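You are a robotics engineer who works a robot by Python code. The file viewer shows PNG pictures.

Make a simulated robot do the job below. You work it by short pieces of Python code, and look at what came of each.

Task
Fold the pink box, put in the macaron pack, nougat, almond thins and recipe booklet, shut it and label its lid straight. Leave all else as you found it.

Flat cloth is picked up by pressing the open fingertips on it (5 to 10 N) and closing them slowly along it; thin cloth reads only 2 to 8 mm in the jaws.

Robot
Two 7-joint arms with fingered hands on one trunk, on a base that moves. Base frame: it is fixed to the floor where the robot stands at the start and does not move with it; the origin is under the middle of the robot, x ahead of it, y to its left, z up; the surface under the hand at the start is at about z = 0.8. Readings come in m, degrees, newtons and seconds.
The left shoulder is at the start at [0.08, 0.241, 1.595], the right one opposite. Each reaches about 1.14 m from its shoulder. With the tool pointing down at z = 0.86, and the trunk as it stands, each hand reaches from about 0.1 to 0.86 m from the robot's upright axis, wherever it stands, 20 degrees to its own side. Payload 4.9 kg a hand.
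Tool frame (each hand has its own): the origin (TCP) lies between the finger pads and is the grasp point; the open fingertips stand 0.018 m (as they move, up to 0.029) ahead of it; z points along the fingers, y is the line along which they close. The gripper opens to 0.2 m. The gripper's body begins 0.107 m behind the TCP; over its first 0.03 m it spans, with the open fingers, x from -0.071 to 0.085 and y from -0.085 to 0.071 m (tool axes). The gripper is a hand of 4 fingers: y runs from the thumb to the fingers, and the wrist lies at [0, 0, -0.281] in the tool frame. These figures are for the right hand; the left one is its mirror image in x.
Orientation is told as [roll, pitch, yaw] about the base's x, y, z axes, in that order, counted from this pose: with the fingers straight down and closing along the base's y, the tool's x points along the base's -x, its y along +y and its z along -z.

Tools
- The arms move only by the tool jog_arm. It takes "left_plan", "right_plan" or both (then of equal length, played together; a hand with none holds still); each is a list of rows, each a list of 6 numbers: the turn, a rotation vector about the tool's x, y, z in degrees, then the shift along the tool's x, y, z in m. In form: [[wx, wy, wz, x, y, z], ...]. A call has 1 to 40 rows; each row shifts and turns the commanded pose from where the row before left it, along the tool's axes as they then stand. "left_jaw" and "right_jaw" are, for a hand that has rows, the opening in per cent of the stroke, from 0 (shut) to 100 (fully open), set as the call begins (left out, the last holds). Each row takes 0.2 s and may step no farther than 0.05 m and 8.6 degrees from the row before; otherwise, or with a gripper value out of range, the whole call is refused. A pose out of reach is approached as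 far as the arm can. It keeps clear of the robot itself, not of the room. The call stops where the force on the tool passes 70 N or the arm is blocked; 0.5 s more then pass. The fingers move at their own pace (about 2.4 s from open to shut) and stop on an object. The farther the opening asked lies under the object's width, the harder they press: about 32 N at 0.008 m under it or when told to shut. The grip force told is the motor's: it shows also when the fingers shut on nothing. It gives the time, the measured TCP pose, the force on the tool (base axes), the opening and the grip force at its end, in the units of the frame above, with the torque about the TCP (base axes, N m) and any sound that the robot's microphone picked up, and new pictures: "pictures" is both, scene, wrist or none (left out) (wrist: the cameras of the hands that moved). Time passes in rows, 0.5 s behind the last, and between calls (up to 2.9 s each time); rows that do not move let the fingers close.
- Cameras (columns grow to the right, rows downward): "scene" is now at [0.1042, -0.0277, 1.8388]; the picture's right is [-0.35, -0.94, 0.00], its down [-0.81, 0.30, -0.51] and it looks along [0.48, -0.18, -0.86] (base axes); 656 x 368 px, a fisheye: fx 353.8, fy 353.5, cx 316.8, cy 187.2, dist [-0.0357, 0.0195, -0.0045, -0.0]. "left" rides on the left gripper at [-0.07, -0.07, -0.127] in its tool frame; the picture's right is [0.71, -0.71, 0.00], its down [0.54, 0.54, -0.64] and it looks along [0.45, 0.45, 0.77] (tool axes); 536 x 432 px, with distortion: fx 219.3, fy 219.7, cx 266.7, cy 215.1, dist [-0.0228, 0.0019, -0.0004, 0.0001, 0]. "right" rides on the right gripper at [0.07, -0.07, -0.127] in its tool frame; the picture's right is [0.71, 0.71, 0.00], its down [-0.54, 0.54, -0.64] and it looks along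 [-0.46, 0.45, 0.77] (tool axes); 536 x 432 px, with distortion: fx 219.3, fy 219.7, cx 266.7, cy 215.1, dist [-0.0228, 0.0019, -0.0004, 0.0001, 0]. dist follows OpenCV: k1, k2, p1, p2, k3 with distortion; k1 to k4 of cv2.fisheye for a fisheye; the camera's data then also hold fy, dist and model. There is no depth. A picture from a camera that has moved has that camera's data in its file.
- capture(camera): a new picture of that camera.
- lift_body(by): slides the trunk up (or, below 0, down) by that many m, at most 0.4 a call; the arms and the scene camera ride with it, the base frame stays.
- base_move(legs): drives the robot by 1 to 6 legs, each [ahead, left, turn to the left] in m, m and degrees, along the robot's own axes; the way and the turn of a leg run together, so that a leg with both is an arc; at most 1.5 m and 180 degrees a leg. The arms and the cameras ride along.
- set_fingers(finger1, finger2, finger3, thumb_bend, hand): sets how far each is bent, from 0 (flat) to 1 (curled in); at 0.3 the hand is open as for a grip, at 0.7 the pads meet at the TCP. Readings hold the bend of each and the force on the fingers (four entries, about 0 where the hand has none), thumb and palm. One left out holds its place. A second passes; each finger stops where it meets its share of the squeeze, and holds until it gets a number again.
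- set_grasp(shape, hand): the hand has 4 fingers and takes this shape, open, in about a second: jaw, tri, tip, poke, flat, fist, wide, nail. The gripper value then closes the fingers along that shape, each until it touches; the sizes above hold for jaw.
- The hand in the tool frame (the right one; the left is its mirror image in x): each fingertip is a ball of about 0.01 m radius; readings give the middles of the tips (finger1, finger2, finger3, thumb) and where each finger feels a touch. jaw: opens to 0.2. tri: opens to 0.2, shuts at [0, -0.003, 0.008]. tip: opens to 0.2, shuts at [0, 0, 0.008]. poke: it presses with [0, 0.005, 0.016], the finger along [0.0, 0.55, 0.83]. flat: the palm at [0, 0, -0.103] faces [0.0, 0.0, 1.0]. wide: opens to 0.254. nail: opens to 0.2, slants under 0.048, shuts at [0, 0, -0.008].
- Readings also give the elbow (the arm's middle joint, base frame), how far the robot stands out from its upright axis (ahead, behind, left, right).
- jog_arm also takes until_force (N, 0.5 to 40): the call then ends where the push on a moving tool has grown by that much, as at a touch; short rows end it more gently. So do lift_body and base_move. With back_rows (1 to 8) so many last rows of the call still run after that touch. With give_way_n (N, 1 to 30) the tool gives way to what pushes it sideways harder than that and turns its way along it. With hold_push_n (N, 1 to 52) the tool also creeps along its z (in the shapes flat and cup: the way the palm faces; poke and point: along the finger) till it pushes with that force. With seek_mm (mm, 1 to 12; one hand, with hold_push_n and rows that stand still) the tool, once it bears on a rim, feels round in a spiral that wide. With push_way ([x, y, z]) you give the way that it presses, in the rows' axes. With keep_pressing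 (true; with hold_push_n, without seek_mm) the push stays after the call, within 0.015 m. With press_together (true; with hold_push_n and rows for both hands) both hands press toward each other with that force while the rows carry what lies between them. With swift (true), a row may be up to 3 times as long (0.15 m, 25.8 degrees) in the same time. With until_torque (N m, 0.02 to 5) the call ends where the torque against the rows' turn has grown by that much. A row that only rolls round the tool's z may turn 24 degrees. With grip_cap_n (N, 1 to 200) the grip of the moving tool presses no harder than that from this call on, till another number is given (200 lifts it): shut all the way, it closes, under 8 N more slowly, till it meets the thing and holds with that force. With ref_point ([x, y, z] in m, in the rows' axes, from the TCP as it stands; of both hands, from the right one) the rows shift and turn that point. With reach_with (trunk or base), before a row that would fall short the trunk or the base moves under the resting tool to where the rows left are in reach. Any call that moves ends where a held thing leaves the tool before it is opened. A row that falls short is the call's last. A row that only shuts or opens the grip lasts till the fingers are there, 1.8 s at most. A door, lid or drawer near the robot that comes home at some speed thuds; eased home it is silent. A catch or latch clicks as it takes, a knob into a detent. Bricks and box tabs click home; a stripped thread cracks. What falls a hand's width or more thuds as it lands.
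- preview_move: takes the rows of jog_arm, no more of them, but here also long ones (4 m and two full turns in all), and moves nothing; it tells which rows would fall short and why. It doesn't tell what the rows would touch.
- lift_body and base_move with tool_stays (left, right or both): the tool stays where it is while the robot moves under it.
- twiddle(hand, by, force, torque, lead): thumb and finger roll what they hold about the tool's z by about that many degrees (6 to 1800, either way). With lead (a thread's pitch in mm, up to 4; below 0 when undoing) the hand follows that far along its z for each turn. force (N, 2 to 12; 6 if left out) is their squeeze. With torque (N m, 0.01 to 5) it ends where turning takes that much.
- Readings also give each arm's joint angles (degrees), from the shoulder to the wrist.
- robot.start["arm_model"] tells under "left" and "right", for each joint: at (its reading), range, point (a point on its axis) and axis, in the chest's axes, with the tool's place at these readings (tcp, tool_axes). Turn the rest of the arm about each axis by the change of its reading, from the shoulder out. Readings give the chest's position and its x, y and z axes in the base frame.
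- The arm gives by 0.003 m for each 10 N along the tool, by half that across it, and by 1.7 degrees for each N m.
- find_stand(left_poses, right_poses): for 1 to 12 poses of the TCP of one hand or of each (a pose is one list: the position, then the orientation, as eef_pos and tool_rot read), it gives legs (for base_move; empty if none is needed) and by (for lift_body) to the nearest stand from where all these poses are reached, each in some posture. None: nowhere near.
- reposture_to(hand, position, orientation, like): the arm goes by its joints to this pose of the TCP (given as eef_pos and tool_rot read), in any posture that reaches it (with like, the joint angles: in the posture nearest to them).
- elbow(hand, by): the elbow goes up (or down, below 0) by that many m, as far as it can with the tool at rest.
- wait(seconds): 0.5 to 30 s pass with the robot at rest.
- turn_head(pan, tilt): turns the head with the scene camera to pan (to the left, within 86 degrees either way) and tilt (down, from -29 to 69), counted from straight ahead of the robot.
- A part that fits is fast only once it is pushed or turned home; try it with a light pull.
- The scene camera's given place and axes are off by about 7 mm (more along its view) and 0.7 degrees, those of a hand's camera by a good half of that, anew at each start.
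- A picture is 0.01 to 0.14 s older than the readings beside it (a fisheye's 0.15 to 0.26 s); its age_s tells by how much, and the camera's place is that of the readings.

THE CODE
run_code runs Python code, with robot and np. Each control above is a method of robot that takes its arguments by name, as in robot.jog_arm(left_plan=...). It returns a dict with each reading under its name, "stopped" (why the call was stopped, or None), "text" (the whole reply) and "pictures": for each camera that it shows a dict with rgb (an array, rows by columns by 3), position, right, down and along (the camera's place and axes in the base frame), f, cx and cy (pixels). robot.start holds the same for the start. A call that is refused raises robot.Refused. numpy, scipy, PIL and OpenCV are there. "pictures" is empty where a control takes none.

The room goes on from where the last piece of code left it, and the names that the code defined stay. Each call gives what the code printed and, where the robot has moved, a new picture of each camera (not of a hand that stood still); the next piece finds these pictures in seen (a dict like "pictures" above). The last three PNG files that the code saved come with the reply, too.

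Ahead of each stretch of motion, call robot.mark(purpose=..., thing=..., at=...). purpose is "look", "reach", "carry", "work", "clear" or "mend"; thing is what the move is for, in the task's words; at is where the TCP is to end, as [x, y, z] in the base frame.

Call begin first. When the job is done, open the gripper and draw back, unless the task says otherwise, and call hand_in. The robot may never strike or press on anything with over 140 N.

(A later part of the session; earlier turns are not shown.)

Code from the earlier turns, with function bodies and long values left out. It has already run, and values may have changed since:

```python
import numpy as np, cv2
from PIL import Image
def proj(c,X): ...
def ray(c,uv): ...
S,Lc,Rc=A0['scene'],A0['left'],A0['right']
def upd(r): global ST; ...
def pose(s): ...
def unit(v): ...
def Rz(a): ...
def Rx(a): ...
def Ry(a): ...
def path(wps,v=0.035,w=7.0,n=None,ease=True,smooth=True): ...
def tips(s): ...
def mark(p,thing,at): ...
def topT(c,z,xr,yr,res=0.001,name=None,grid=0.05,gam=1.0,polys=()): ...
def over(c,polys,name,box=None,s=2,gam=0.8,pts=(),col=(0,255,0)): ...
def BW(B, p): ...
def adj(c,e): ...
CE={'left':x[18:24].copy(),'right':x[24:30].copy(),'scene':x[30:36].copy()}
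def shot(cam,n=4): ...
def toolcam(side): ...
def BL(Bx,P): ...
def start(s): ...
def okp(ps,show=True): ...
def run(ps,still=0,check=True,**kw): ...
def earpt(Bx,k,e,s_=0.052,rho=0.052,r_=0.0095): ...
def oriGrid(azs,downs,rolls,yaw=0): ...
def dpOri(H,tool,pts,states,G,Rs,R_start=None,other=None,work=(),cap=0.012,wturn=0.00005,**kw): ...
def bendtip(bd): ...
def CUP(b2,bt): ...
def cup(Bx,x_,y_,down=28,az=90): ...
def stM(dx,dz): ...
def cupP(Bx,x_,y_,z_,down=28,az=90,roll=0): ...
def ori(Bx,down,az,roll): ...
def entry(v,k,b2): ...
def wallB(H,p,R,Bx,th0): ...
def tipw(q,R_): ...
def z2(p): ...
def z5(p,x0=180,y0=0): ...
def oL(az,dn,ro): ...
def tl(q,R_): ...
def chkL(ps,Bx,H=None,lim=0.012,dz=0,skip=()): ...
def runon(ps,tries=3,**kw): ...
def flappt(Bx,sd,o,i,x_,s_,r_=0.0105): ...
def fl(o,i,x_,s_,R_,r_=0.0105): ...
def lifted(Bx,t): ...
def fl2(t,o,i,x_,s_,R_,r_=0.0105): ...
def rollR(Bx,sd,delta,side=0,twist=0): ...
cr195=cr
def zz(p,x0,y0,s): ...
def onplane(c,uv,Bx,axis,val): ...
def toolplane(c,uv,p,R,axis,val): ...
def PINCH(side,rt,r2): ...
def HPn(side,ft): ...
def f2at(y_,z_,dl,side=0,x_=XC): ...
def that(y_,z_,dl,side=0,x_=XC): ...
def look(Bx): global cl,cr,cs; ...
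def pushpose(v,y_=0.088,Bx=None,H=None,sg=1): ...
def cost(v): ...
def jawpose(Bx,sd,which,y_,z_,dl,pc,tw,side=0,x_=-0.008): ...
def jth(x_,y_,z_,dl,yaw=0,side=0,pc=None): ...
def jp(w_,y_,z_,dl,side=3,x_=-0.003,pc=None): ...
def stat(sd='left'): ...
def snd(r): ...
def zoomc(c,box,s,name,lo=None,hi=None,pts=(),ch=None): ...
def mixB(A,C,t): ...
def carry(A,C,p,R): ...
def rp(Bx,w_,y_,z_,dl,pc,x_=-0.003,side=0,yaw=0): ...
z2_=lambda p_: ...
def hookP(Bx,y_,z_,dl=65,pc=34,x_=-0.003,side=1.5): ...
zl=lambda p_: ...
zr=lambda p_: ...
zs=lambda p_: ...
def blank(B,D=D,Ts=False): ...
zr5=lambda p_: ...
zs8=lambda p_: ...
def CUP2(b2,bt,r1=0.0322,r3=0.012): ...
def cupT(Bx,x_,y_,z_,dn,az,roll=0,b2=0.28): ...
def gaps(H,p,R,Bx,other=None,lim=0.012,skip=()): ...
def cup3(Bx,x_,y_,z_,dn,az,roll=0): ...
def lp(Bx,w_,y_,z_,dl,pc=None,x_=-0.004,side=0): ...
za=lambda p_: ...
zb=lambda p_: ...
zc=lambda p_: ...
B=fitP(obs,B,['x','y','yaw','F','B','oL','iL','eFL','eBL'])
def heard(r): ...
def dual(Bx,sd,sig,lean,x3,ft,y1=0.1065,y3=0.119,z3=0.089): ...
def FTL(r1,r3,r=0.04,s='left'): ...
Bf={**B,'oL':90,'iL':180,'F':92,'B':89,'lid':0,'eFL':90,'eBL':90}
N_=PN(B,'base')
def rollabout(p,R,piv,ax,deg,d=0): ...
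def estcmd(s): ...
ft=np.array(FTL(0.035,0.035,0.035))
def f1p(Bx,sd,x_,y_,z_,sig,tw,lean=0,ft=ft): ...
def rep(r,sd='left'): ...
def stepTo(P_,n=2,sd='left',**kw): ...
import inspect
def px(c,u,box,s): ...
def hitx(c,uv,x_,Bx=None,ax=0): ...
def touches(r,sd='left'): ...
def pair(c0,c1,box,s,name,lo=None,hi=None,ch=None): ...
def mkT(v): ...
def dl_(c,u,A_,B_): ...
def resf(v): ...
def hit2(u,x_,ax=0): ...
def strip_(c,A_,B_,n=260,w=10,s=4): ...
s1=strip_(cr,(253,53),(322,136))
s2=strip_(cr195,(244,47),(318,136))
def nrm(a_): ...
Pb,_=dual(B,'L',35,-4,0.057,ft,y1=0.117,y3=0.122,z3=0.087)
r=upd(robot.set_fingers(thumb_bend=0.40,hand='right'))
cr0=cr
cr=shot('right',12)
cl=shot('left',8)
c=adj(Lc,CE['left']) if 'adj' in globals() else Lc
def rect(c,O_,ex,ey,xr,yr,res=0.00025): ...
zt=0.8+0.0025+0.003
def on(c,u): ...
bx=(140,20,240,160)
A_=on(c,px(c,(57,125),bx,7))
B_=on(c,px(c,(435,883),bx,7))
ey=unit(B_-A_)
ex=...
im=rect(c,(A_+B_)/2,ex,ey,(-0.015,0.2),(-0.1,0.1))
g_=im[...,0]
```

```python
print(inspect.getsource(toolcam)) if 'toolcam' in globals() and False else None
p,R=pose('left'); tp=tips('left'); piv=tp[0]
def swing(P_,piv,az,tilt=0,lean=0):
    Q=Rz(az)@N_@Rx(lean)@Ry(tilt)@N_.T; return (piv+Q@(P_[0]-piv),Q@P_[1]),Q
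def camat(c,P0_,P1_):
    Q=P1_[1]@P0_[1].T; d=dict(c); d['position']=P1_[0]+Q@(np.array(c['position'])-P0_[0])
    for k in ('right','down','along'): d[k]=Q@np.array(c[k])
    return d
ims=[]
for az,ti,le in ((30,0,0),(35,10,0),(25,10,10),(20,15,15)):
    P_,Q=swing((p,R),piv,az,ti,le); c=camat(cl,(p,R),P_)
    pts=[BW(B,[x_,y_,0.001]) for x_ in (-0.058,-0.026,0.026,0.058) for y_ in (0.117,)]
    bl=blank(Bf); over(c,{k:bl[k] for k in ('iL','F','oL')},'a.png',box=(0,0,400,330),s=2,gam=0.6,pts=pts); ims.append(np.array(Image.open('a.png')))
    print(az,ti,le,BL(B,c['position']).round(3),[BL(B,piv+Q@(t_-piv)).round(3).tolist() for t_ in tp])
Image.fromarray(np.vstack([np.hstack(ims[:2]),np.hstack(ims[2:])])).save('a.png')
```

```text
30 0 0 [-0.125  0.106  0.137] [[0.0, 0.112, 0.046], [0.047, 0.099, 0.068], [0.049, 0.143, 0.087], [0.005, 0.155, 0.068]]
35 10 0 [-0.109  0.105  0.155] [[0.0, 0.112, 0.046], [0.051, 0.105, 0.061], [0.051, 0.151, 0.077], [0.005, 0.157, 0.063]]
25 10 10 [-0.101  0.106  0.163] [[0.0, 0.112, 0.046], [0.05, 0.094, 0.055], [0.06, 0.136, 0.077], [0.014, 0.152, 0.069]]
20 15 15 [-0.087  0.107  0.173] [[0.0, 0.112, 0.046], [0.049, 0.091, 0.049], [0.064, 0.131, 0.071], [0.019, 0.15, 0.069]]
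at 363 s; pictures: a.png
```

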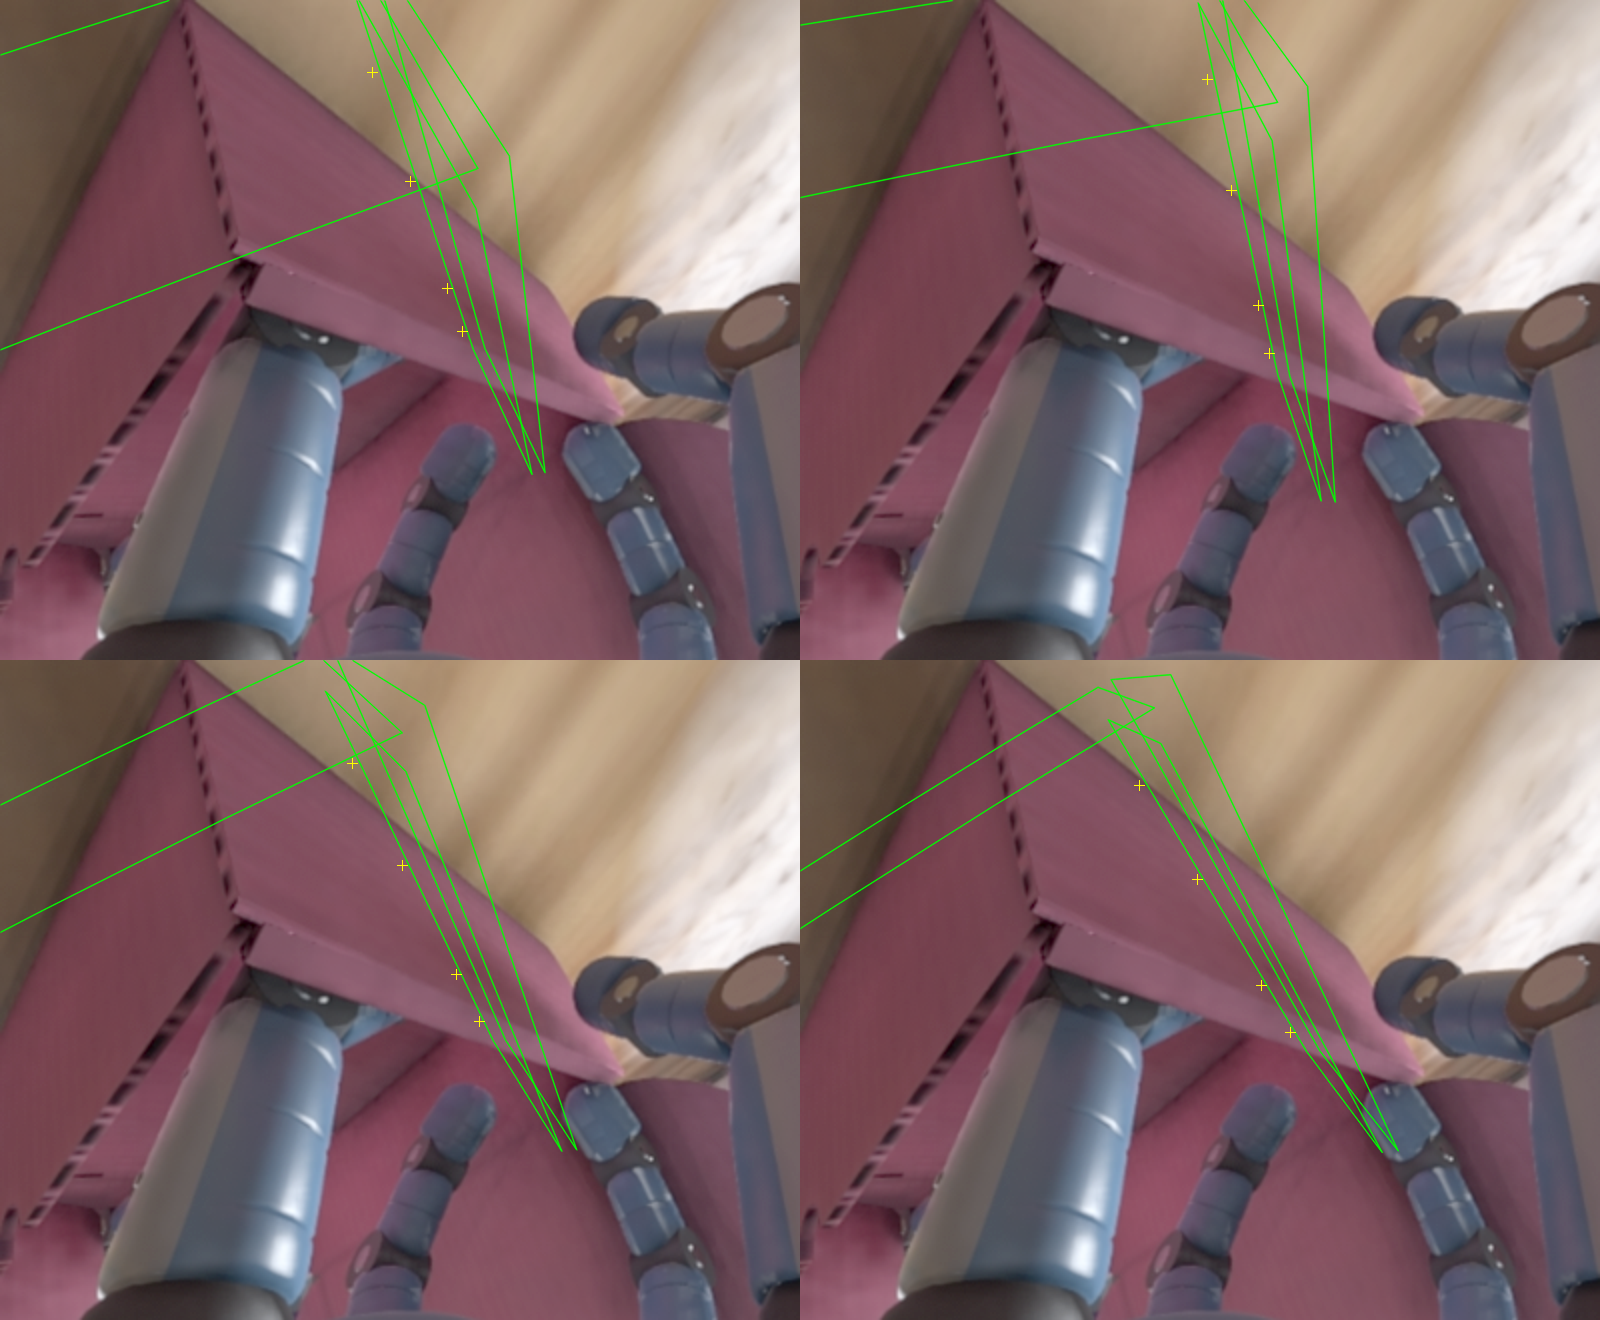

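```python
P0_=start('left'); pm,Rm_=pose('left'); piv=tips('left')[0]; pivc=P0_[0]+P0_[1]@(Rm_.T@(piv-pm))
seq=[(3,-5,0),(8,-8,0),(15,-8,0),(22,-6,0),(28,-1,1),(31,5,3),(33,10,5),(33,12,6)]
ps=[]
for az,ti,le in seq:
    P_,Q=swing(P0_,pivc,az,ti,le); ps.append(P_)
    print(az,ti,le,[BL(B,piv+Q@(t_-piv)).round(3).tolist() for t_ in tips('left')[1:]])
print(okp({'left':ps},True))
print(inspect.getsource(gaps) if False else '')
```

```text
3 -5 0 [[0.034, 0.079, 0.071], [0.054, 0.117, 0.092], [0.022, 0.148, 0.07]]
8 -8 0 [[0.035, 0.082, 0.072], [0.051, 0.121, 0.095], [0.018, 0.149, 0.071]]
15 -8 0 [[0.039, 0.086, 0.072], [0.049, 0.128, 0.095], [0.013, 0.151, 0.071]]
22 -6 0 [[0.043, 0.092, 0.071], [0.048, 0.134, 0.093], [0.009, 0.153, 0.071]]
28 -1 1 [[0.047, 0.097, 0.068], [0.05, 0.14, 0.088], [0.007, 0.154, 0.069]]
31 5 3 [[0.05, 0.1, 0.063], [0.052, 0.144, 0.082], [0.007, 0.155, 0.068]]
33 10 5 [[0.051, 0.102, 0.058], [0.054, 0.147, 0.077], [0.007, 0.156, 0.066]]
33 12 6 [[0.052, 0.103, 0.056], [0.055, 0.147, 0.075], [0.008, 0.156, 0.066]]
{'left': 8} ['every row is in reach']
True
at 363 s; pictures: scene
```

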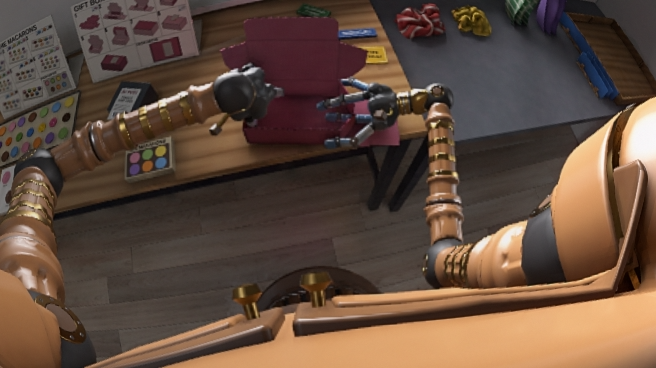

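```python
mark('look','pink box: left wall foot',ps[-1][0])
clA=cl
r=run({'left':ps},check=False); rep(r); touches(r)
cl=shot('left',16)
over(cl,[],'a.png',s=2,gam=0.6)
zoomc(cl,(150,0,330,260),4.5,'b.png',lo=3,hi=130)
```

```text
err left [ 0.9 -6.7  0.2] 0.8
t 364.6 stopped: None
  left [ 0.1693 -0.0781  0.0713] F(table) [-1.7 -9.4 -0.3] w 0.05 ff [9.4, 0.1, 1.6, 0.0, 0.1, 0.0] q [26, 52, -90, 97, 28, -103, -2]
    left_touch : [[-0.0325, -0.0052, 0.0194], None, [0.0788, 0.0076, -0.0445], None]
    right_touch : [None, [0.0022, 0.086, 0.0082], [-0.0534, 0.0018, -0.0447], None]
364.6 None f1 [0.0062 0.1107 0.0462] f3 [0.0575 0.1506 0.0742] F [ 0.7 -9.5 -0.3] [9.4, 0.1, 1.6, 0.0, 0.1] other [ 2.4 10.  29.1] []
touch [[0.0065, 0.1213, 0.0374], None, [0.0822, 0.1487, 0.1381], None]
at 365 s; pictures: scene, left, a.png, b.png
```

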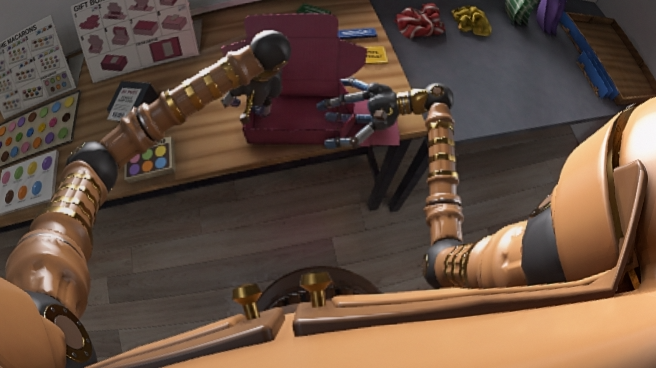

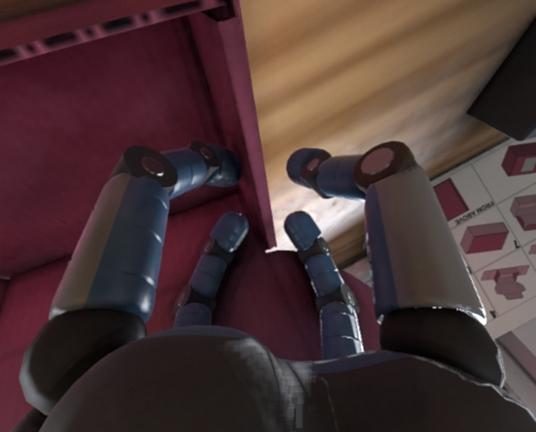

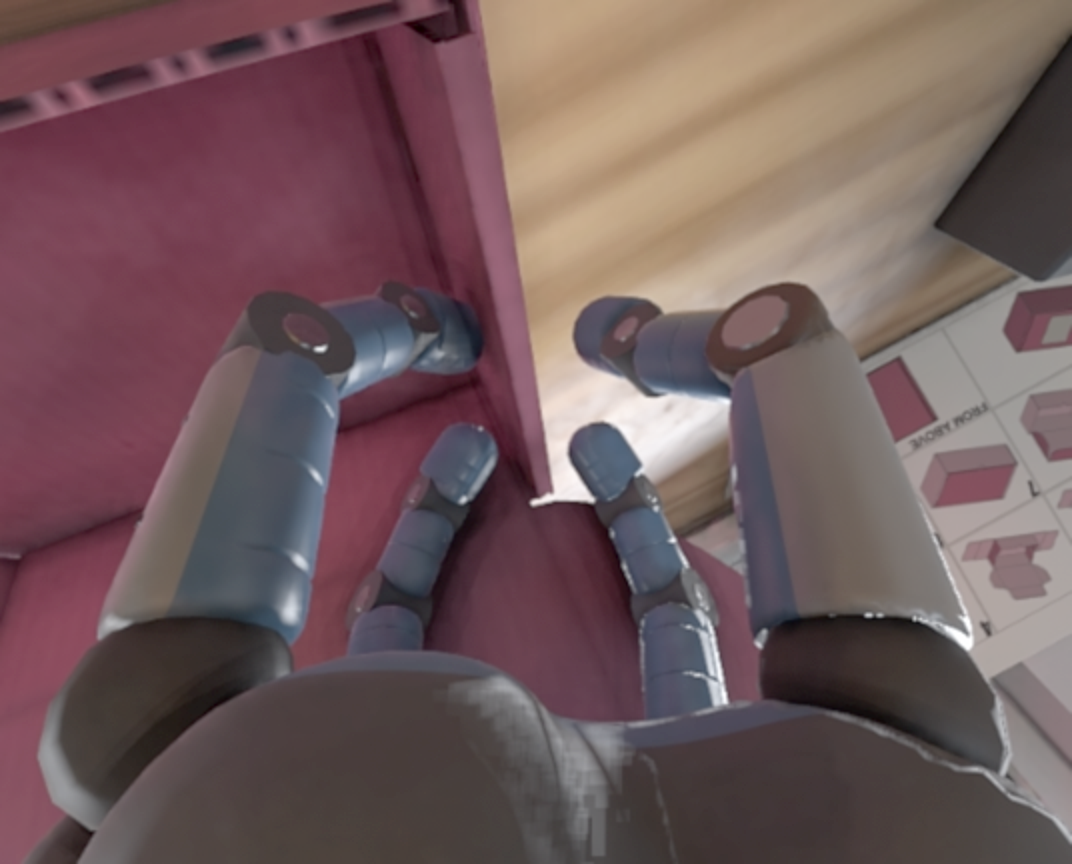

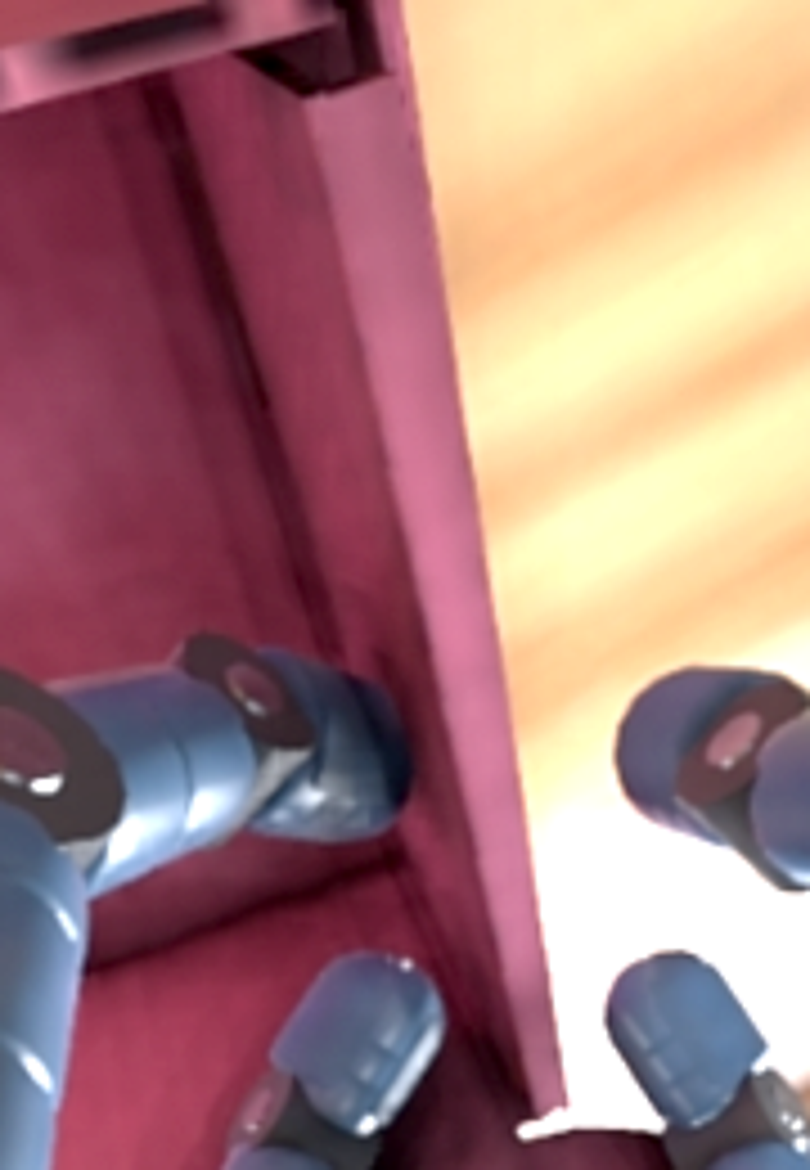

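```python
cl=shot('left',30)
zoomc(cl,(165,0,250,110),11,'a.png',lo=3,hi=95)
im=rect(cl,BW(B,[0,0,0.0015]),N_[:,1],-N_[:,0],(0.095,0.14),(-0.03,0.075),res=0.0001)
Image.fromarray((np.clip((im-3)/80,0,1)**0.8*255).astype(np.uint8)).save('b.png')
print(BL(B,cl['position']))
ys=np.arange(0.095,0.14,0.0001)
for xr in ((-0.055,-0.048),(-0.042,-0.032),(-0.02,-0.005)):
    i0,i1=int((-xr[1]+0.03)/0.0001),int((-xr[0]+0.03)/0.0001); pr_=im[i0:i1].mean(0)
    print(xr); print(' y',(ys[120:330:7]*1000).round(1).tolist()); print(' R',pr_[120:330:7,0].round().astype(int).tolist()); print(' G',pr_[120:330:7,1].round().astype(int).tolist()); print(' B',pr_[120:330:7,2].round().astype(int).tolist())
```

```text
[-0.0987  0.1028  0.1641]
(-0.055, -0.048)
 y [107.0, 107.7, 108.4, 109.1, 109.8, 110.5, 111.2, 111.9, 112.6, 113.3, 114.0, 114.7, 115.4, 116.1, 116.8, 117.5, 118.2, 118.9, 119.6, 120.3, 121.0, 121.7, 122.4, 123.1, 123.8, 124.5, 125.2, 125.9, 126.6, 127.3]
 R [52, 50, 46, 43, 42, 42, 43, 43, 43, 42, 39, 35, 29, 24, 23, 23, 24, 31, 42, 50, 55, 58, 60, 61, 62, 63, 63, 63, 64, 64]
 G [17, 16, 14, 12, 11, 12, 12, 12, 12, 11, 10, 9, 6, 5, 5, 5, 5, 8, 13, 16, 17, 18, 19, 19, 20, 21, 21, 21, 21, 21]
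 B [27, 25, 23, 21, 20, 20, 20, 20, 21, 20, 18, 16, 12, 9, 9, 8, 8, 12, 20, 25, 27, 29, 30, 31, 31, 32, 32, 32, 33, 33]
(-0.042, -0.032)
 y [107.0, 107.7, 108.4, 109.1, 109.8, 110.5, 111.2, 111.9, 112.6, 113.3, 114.0, 114.7, 115.4, 116.1, 116.8, 117.5, 118.2, 118.9, 119.6, 120.3, 121.0, 121.7, 122.4, 123.1, 123.8, 124.5, 125.2, 125.9, 126.6, 127.3]
 R [51, 47, 45, 44, 44, 44, 45, 45, 45, 43, 40, 37, 32, 30, 30, 28, 24, 28, 39, 48, 53, 56, 59, 61, 63, 64, 65, 65, 65, 65]
 G [16, 14, 13, 12, 12, 13, 13, 13, 14, 13, 12, 10, 8, 8, 9, 8, 4, 6, 12, 16, 17, 18, 20, 21, 21, 22, 22, 22, 22, 22]
 B [26, 23, 22, 21, 21, 22, 22, 22, 22, 21, 20, 18, 15, 14, 15, 12, 8, 10, 19, 24, 27, 28, 30, 31, 32, 32, 33, 33, 33, 34]
(-0.02, -0.005)
 y [107.0, 107.7, 108.4, 109.1, 109.8, 110.5, 111.2, 111.9, 112.6, 113.3, 114.0, 114.7, 115.4, 116.1, 116.8, 117.5, 118.2, 118.9, 119.6, 120.3, 121.0, 121.7, 122.4, 123.1, 123.8, 124.5, 125.2, 125.9, 126.6, 127.3]
 R [46, 46, 47, 48, 48, 48, 48, 48, 47, 44, 42, 39, 35, 33, 34, 34, 35, 37, 41, 48, 53, 57, 60, 63, 64, 66, 67, 67, 68, 67]
 G [13, 13, 13, 14, 14, 14, 15, 15, 14, 13, 12, 11, 8, 8, 9, 9, 9, 10, 12, 15, 18, 19, 20, 21, 21, 22, 22, 22, 22, 22]
 B [22, 21, 22, 23, 23, 23, 24, 24, 23, 21, 20, 18, 15, 15, 16, 15, 16, 17, 19, 23, 26, 28, 30, 31, 32, 33, 33, 33, 34, 33]
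at 365 s; pictures: a.png, b.png
```

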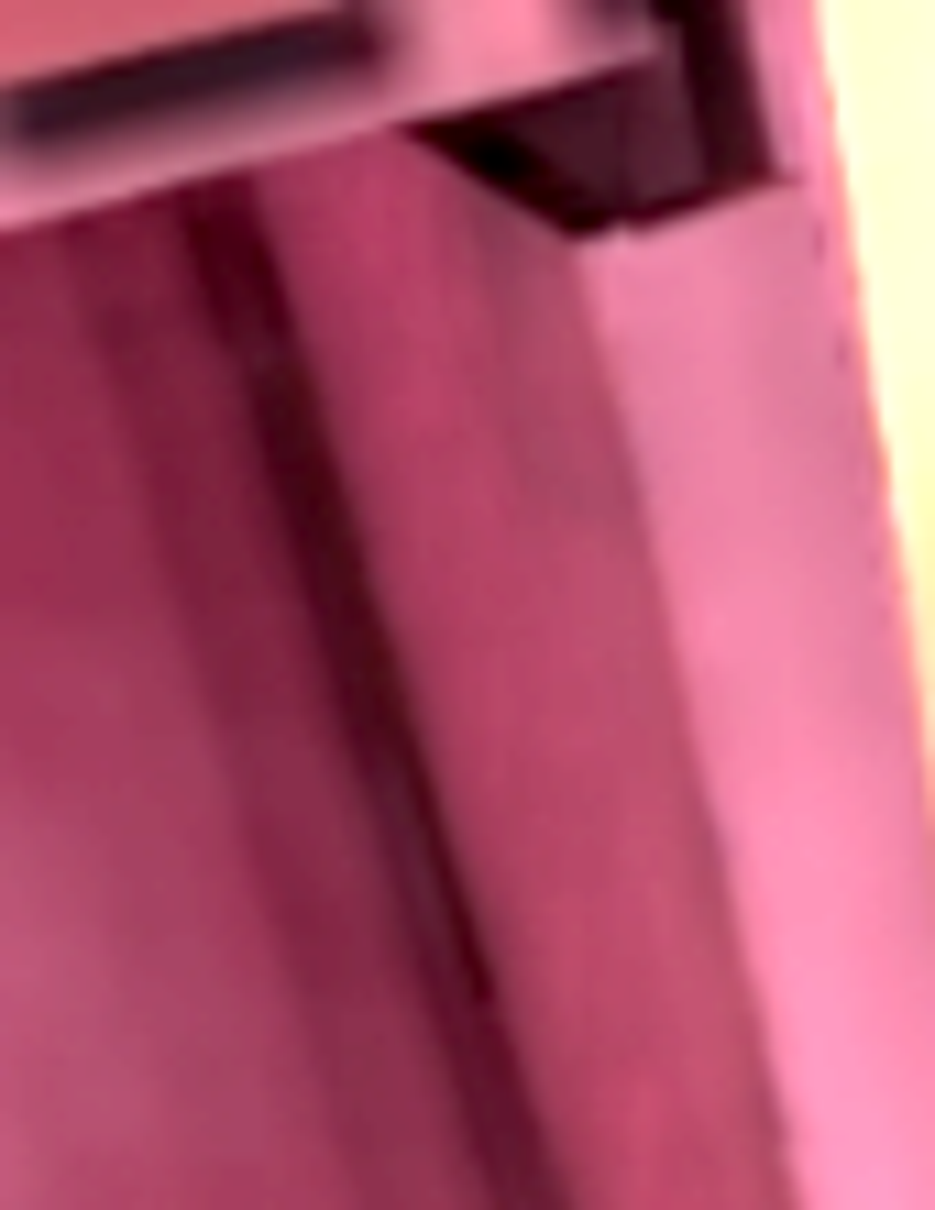

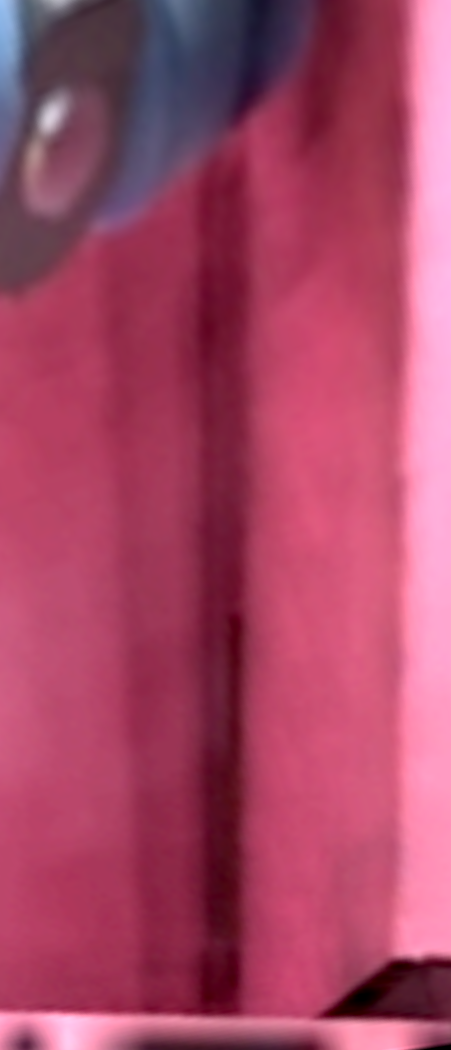

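```python
bx=(165,0,250,110)
for nm,u,z_ in [('inner face top',(572,238),0.082),('strip in end',(630,235),0.082),('strip out end',(790,185),0.080),('outer face',(848,180),0.079),('outer top inner',(765,150),0.079),('ear L',(622,120),0.076),('ear R',(688,120),0.076),('front in a',(0,230),0.0753),('front in b',(650,65),0.0753),('front out a',(0,75),0.0753),('inner end low',(410,130),0.06)]:
    print(nm,hitx(cl,px(cl,u,bx,11),z_,ax=2).round(4))
zoomc(cl,(195,0,250,35),22,'a.png',lo=3,hi=95)
zoomc(cl,(245,215,300,265),18,'b.png',lo=3,hi=110)
cr=shot('right',12); zoomc(cr,(300,20,400,140),9,'c.png',lo=3,hi=130)
```

```text
inner face top [-0.0822  0.1186  0.082 ]
strip in end [-0.082   0.1202  0.082 ]
strip out end [-0.0818  0.1253  0.08  ]
outer face [-0.0814  0.1272  0.079 ]
outer top inner [-0.0825  0.125   0.079 ]
ear L [-0.0832  0.1219  0.076 ]
ear R [-0.0829  0.1237  0.076 ]
front in a [-0.0838  0.1048  0.0753]
front in b [-0.0841  0.1231  0.0753]
front out a [-0.0867  0.1061  0.0753]
inner end low [-0.0813  0.1185  0.06  ]
at 365 s; pictures: a.png, b.png, c.png
```

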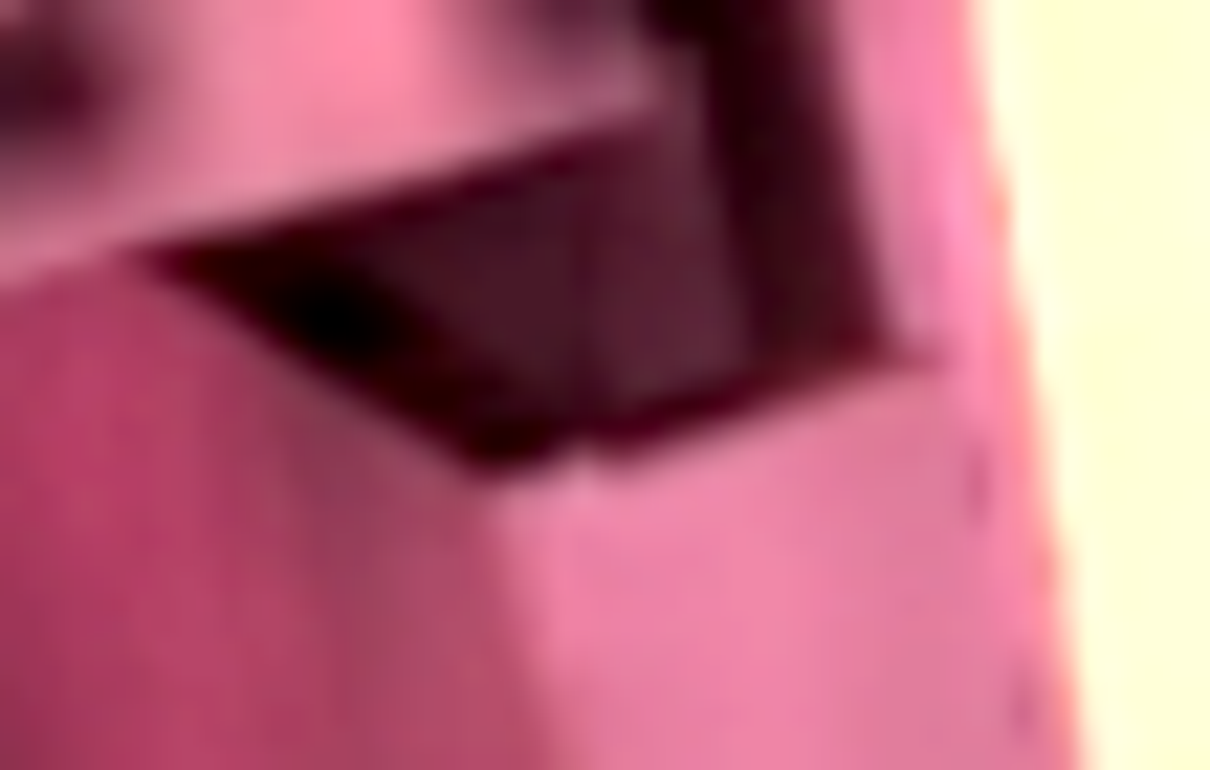

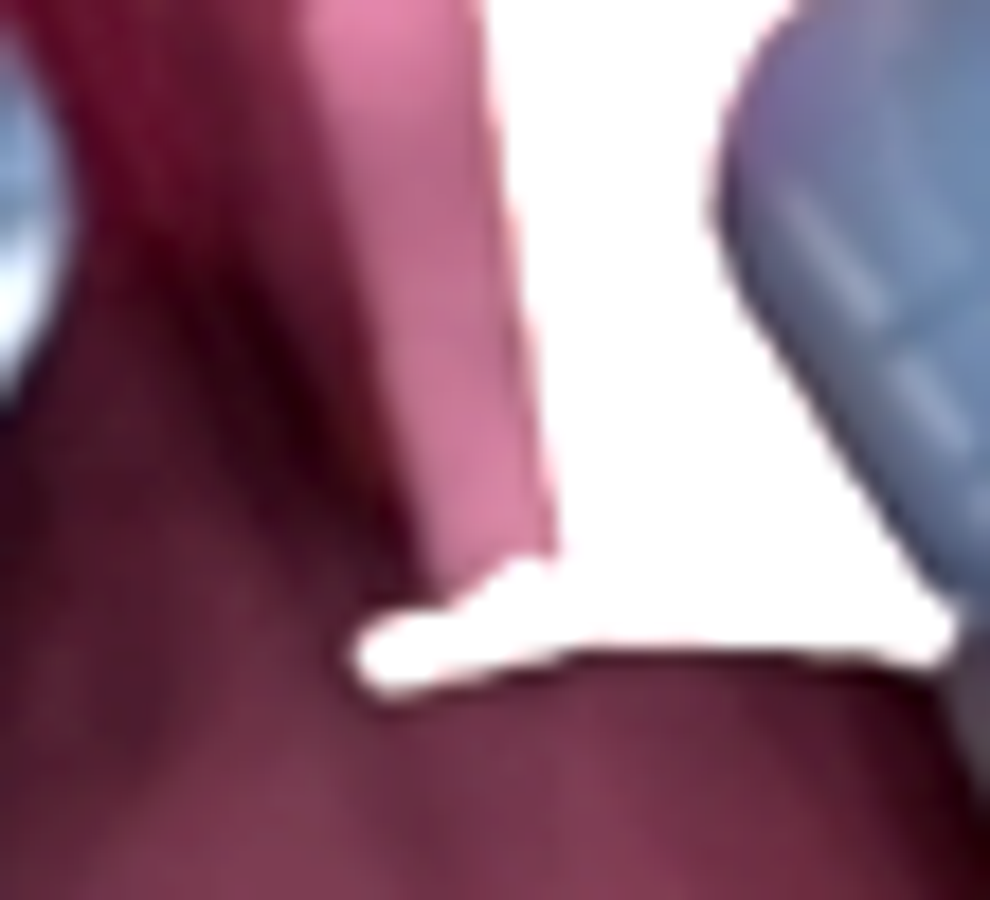

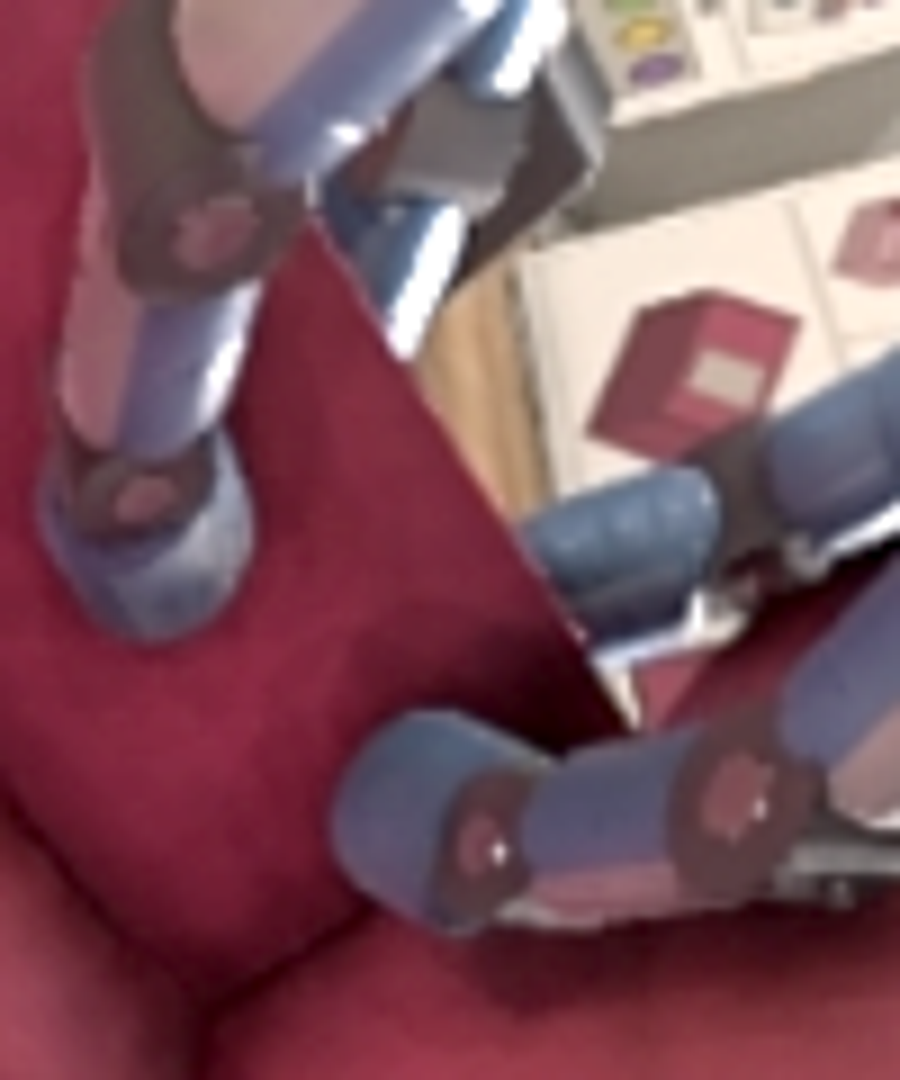

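```python
Pc,_=dual(B,'L',41,-4,0.050,ft,y1=0.1140,y3=0.1205,z3=0.0955)
back=[ps[6],ps[5],ps[4],ps[3],ps[2]]
back=back+path([back[-1],Pc],n=2,ease=False)
for P_ in back: print([BL(B,P_[0]+P_[1]@np.array(t_)).round(3).tolist() for t_ in (ft[0],ft[2])])
print(okp({'left':back},True))
```

```text
[[0.002, 0.119, 0.046], [0.054, 0.155, 0.076]]
[[0.002, 0.118, 0.046], [0.052, 0.152, 0.082]]
[[0.002, 0.118, 0.047], [0.049, 0.148, 0.088]]
[[0.001, 0.118, 0.047], [0.048, 0.142, 0.093]]
[[0.001, 0.117, 0.047], [0.048, 0.135, 0.095]]
[[-0.001, 0.116, 0.048], [0.049, 0.128, 0.095]]
[[-0.002, 0.114, 0.049], [0.05, 0.121, 0.096]]
{'left': 7} ['every row is in reach']
True
at 365 s; pictures: scene
```

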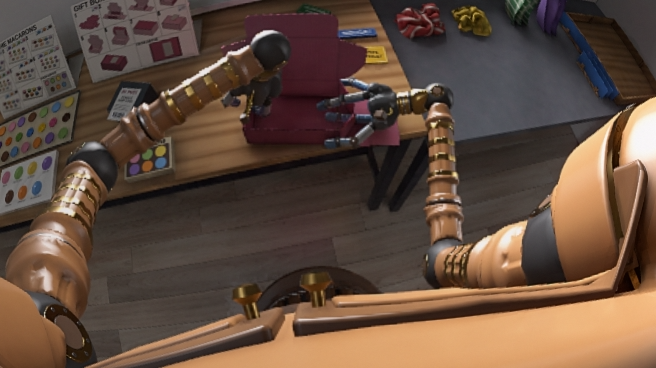

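```python
mark('work','pink box: left wall tabs',Pc[0])
clB=cl
r=run({'left':back},check=False); rep(r); touches(r)
cl=shot('left',12); cr=shot('right',12)
zoomc(cl,(60,90,340,260),5,'a.png',lo=3,hi=150)
zoomc(cr,(245,10,395,150),7,'b.png',lo=3,hi=130)
```

```text
err left [-2.  -4.8 -1.3] 0.6
t 366.4 stopped: None
  left [ 0.154  -0.091   0.0812] F(table) [-2.6 -6.7 -2.4] w 0.0489 ff [7.6, 0.0, 0.0, 0.0, 0.1, 0.0] q [43, 59, -112, 115, 13, -74, -10]
    left_touch : [[-0.0325, -0.0097, 0.0092], None, None, None]
    right_touch : [None, [0.0021, 0.0846, 0.0079], [-0.054, 0.002, -0.0444], [0.0001, -0.078, -0.0187]]
366.4 None f1 [-0.0023  0.1115  0.0484] f3 [0.0493 0.1161 0.0937] F [-0.8 -7.1 -2.4] [7.6, 0.0, 0.0, 0.0, 0.1] other [ 1.9  8.2 28.8] []
touch [[-0.0017, 0.1185, 0.0489], None, None, None]
at 366 s; pictures: scene, left, a.png, b.png
```

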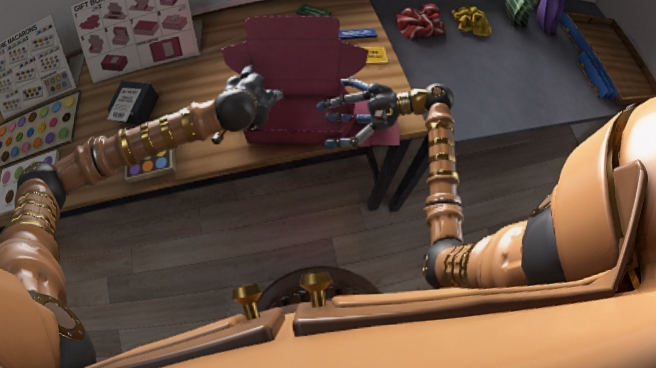

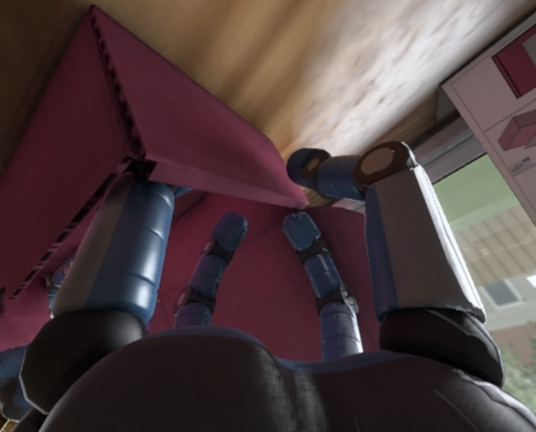

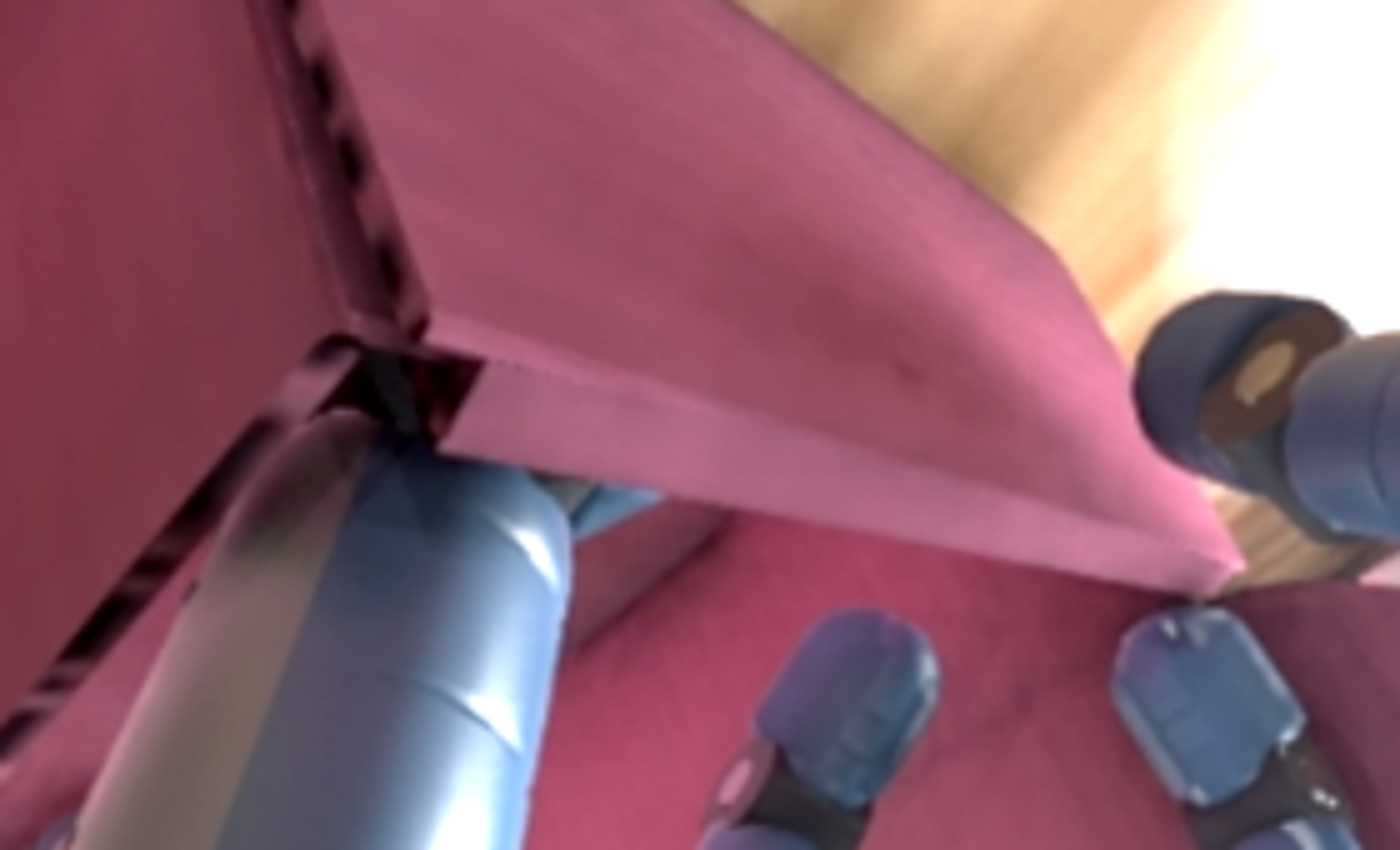

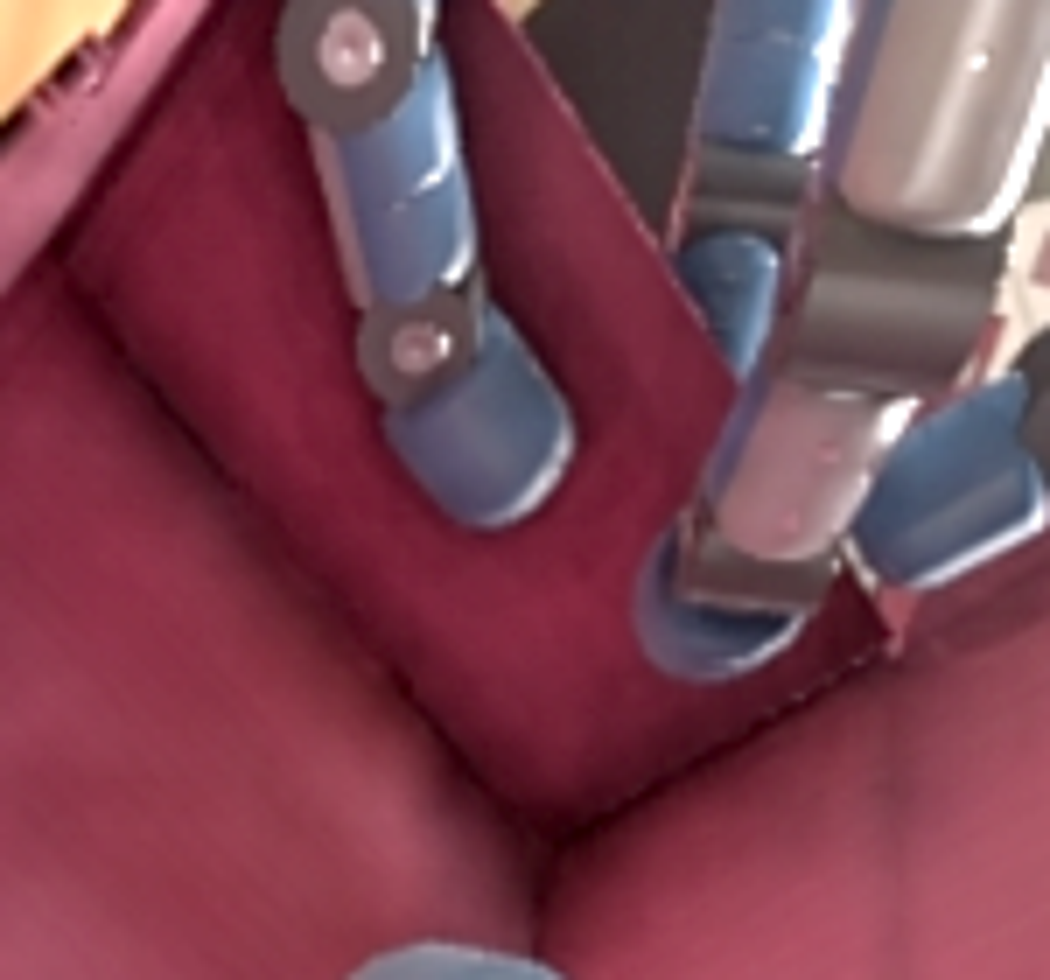

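```python
Pd,_=dual(B,'L',39,-4,0.050,ft,y1=0.1130,y3=0.1215,z3=0.076)
r=stepTo(Pd,6); touches(r)
cl=shot('left',12); cr0=cr; cr=shot('right',12)
zoomc(cl,(60,90,340,260),5,'a.png',lo=3,hi=150)
pair(cr0,cr,(245,10,395,150),5,'b.png',lo=3,hi=130)
```

```text
368.1 None f1 [-0.003   0.1123  0.0435] f3 [0.0499 0.1187 0.0881] F [-3.8 -3.6 21.1] [4.2, 0.0, 18.0, 0.1, 0.1] other [ 1.7  8.8 28.8] ['heard: click, click']
touch [[-0.0879, 0.1036, 0.0763], None, [0.0549, 0.124, 0.0785], None]
at 368 s; pictures: scene, left, a.png, b.png
```

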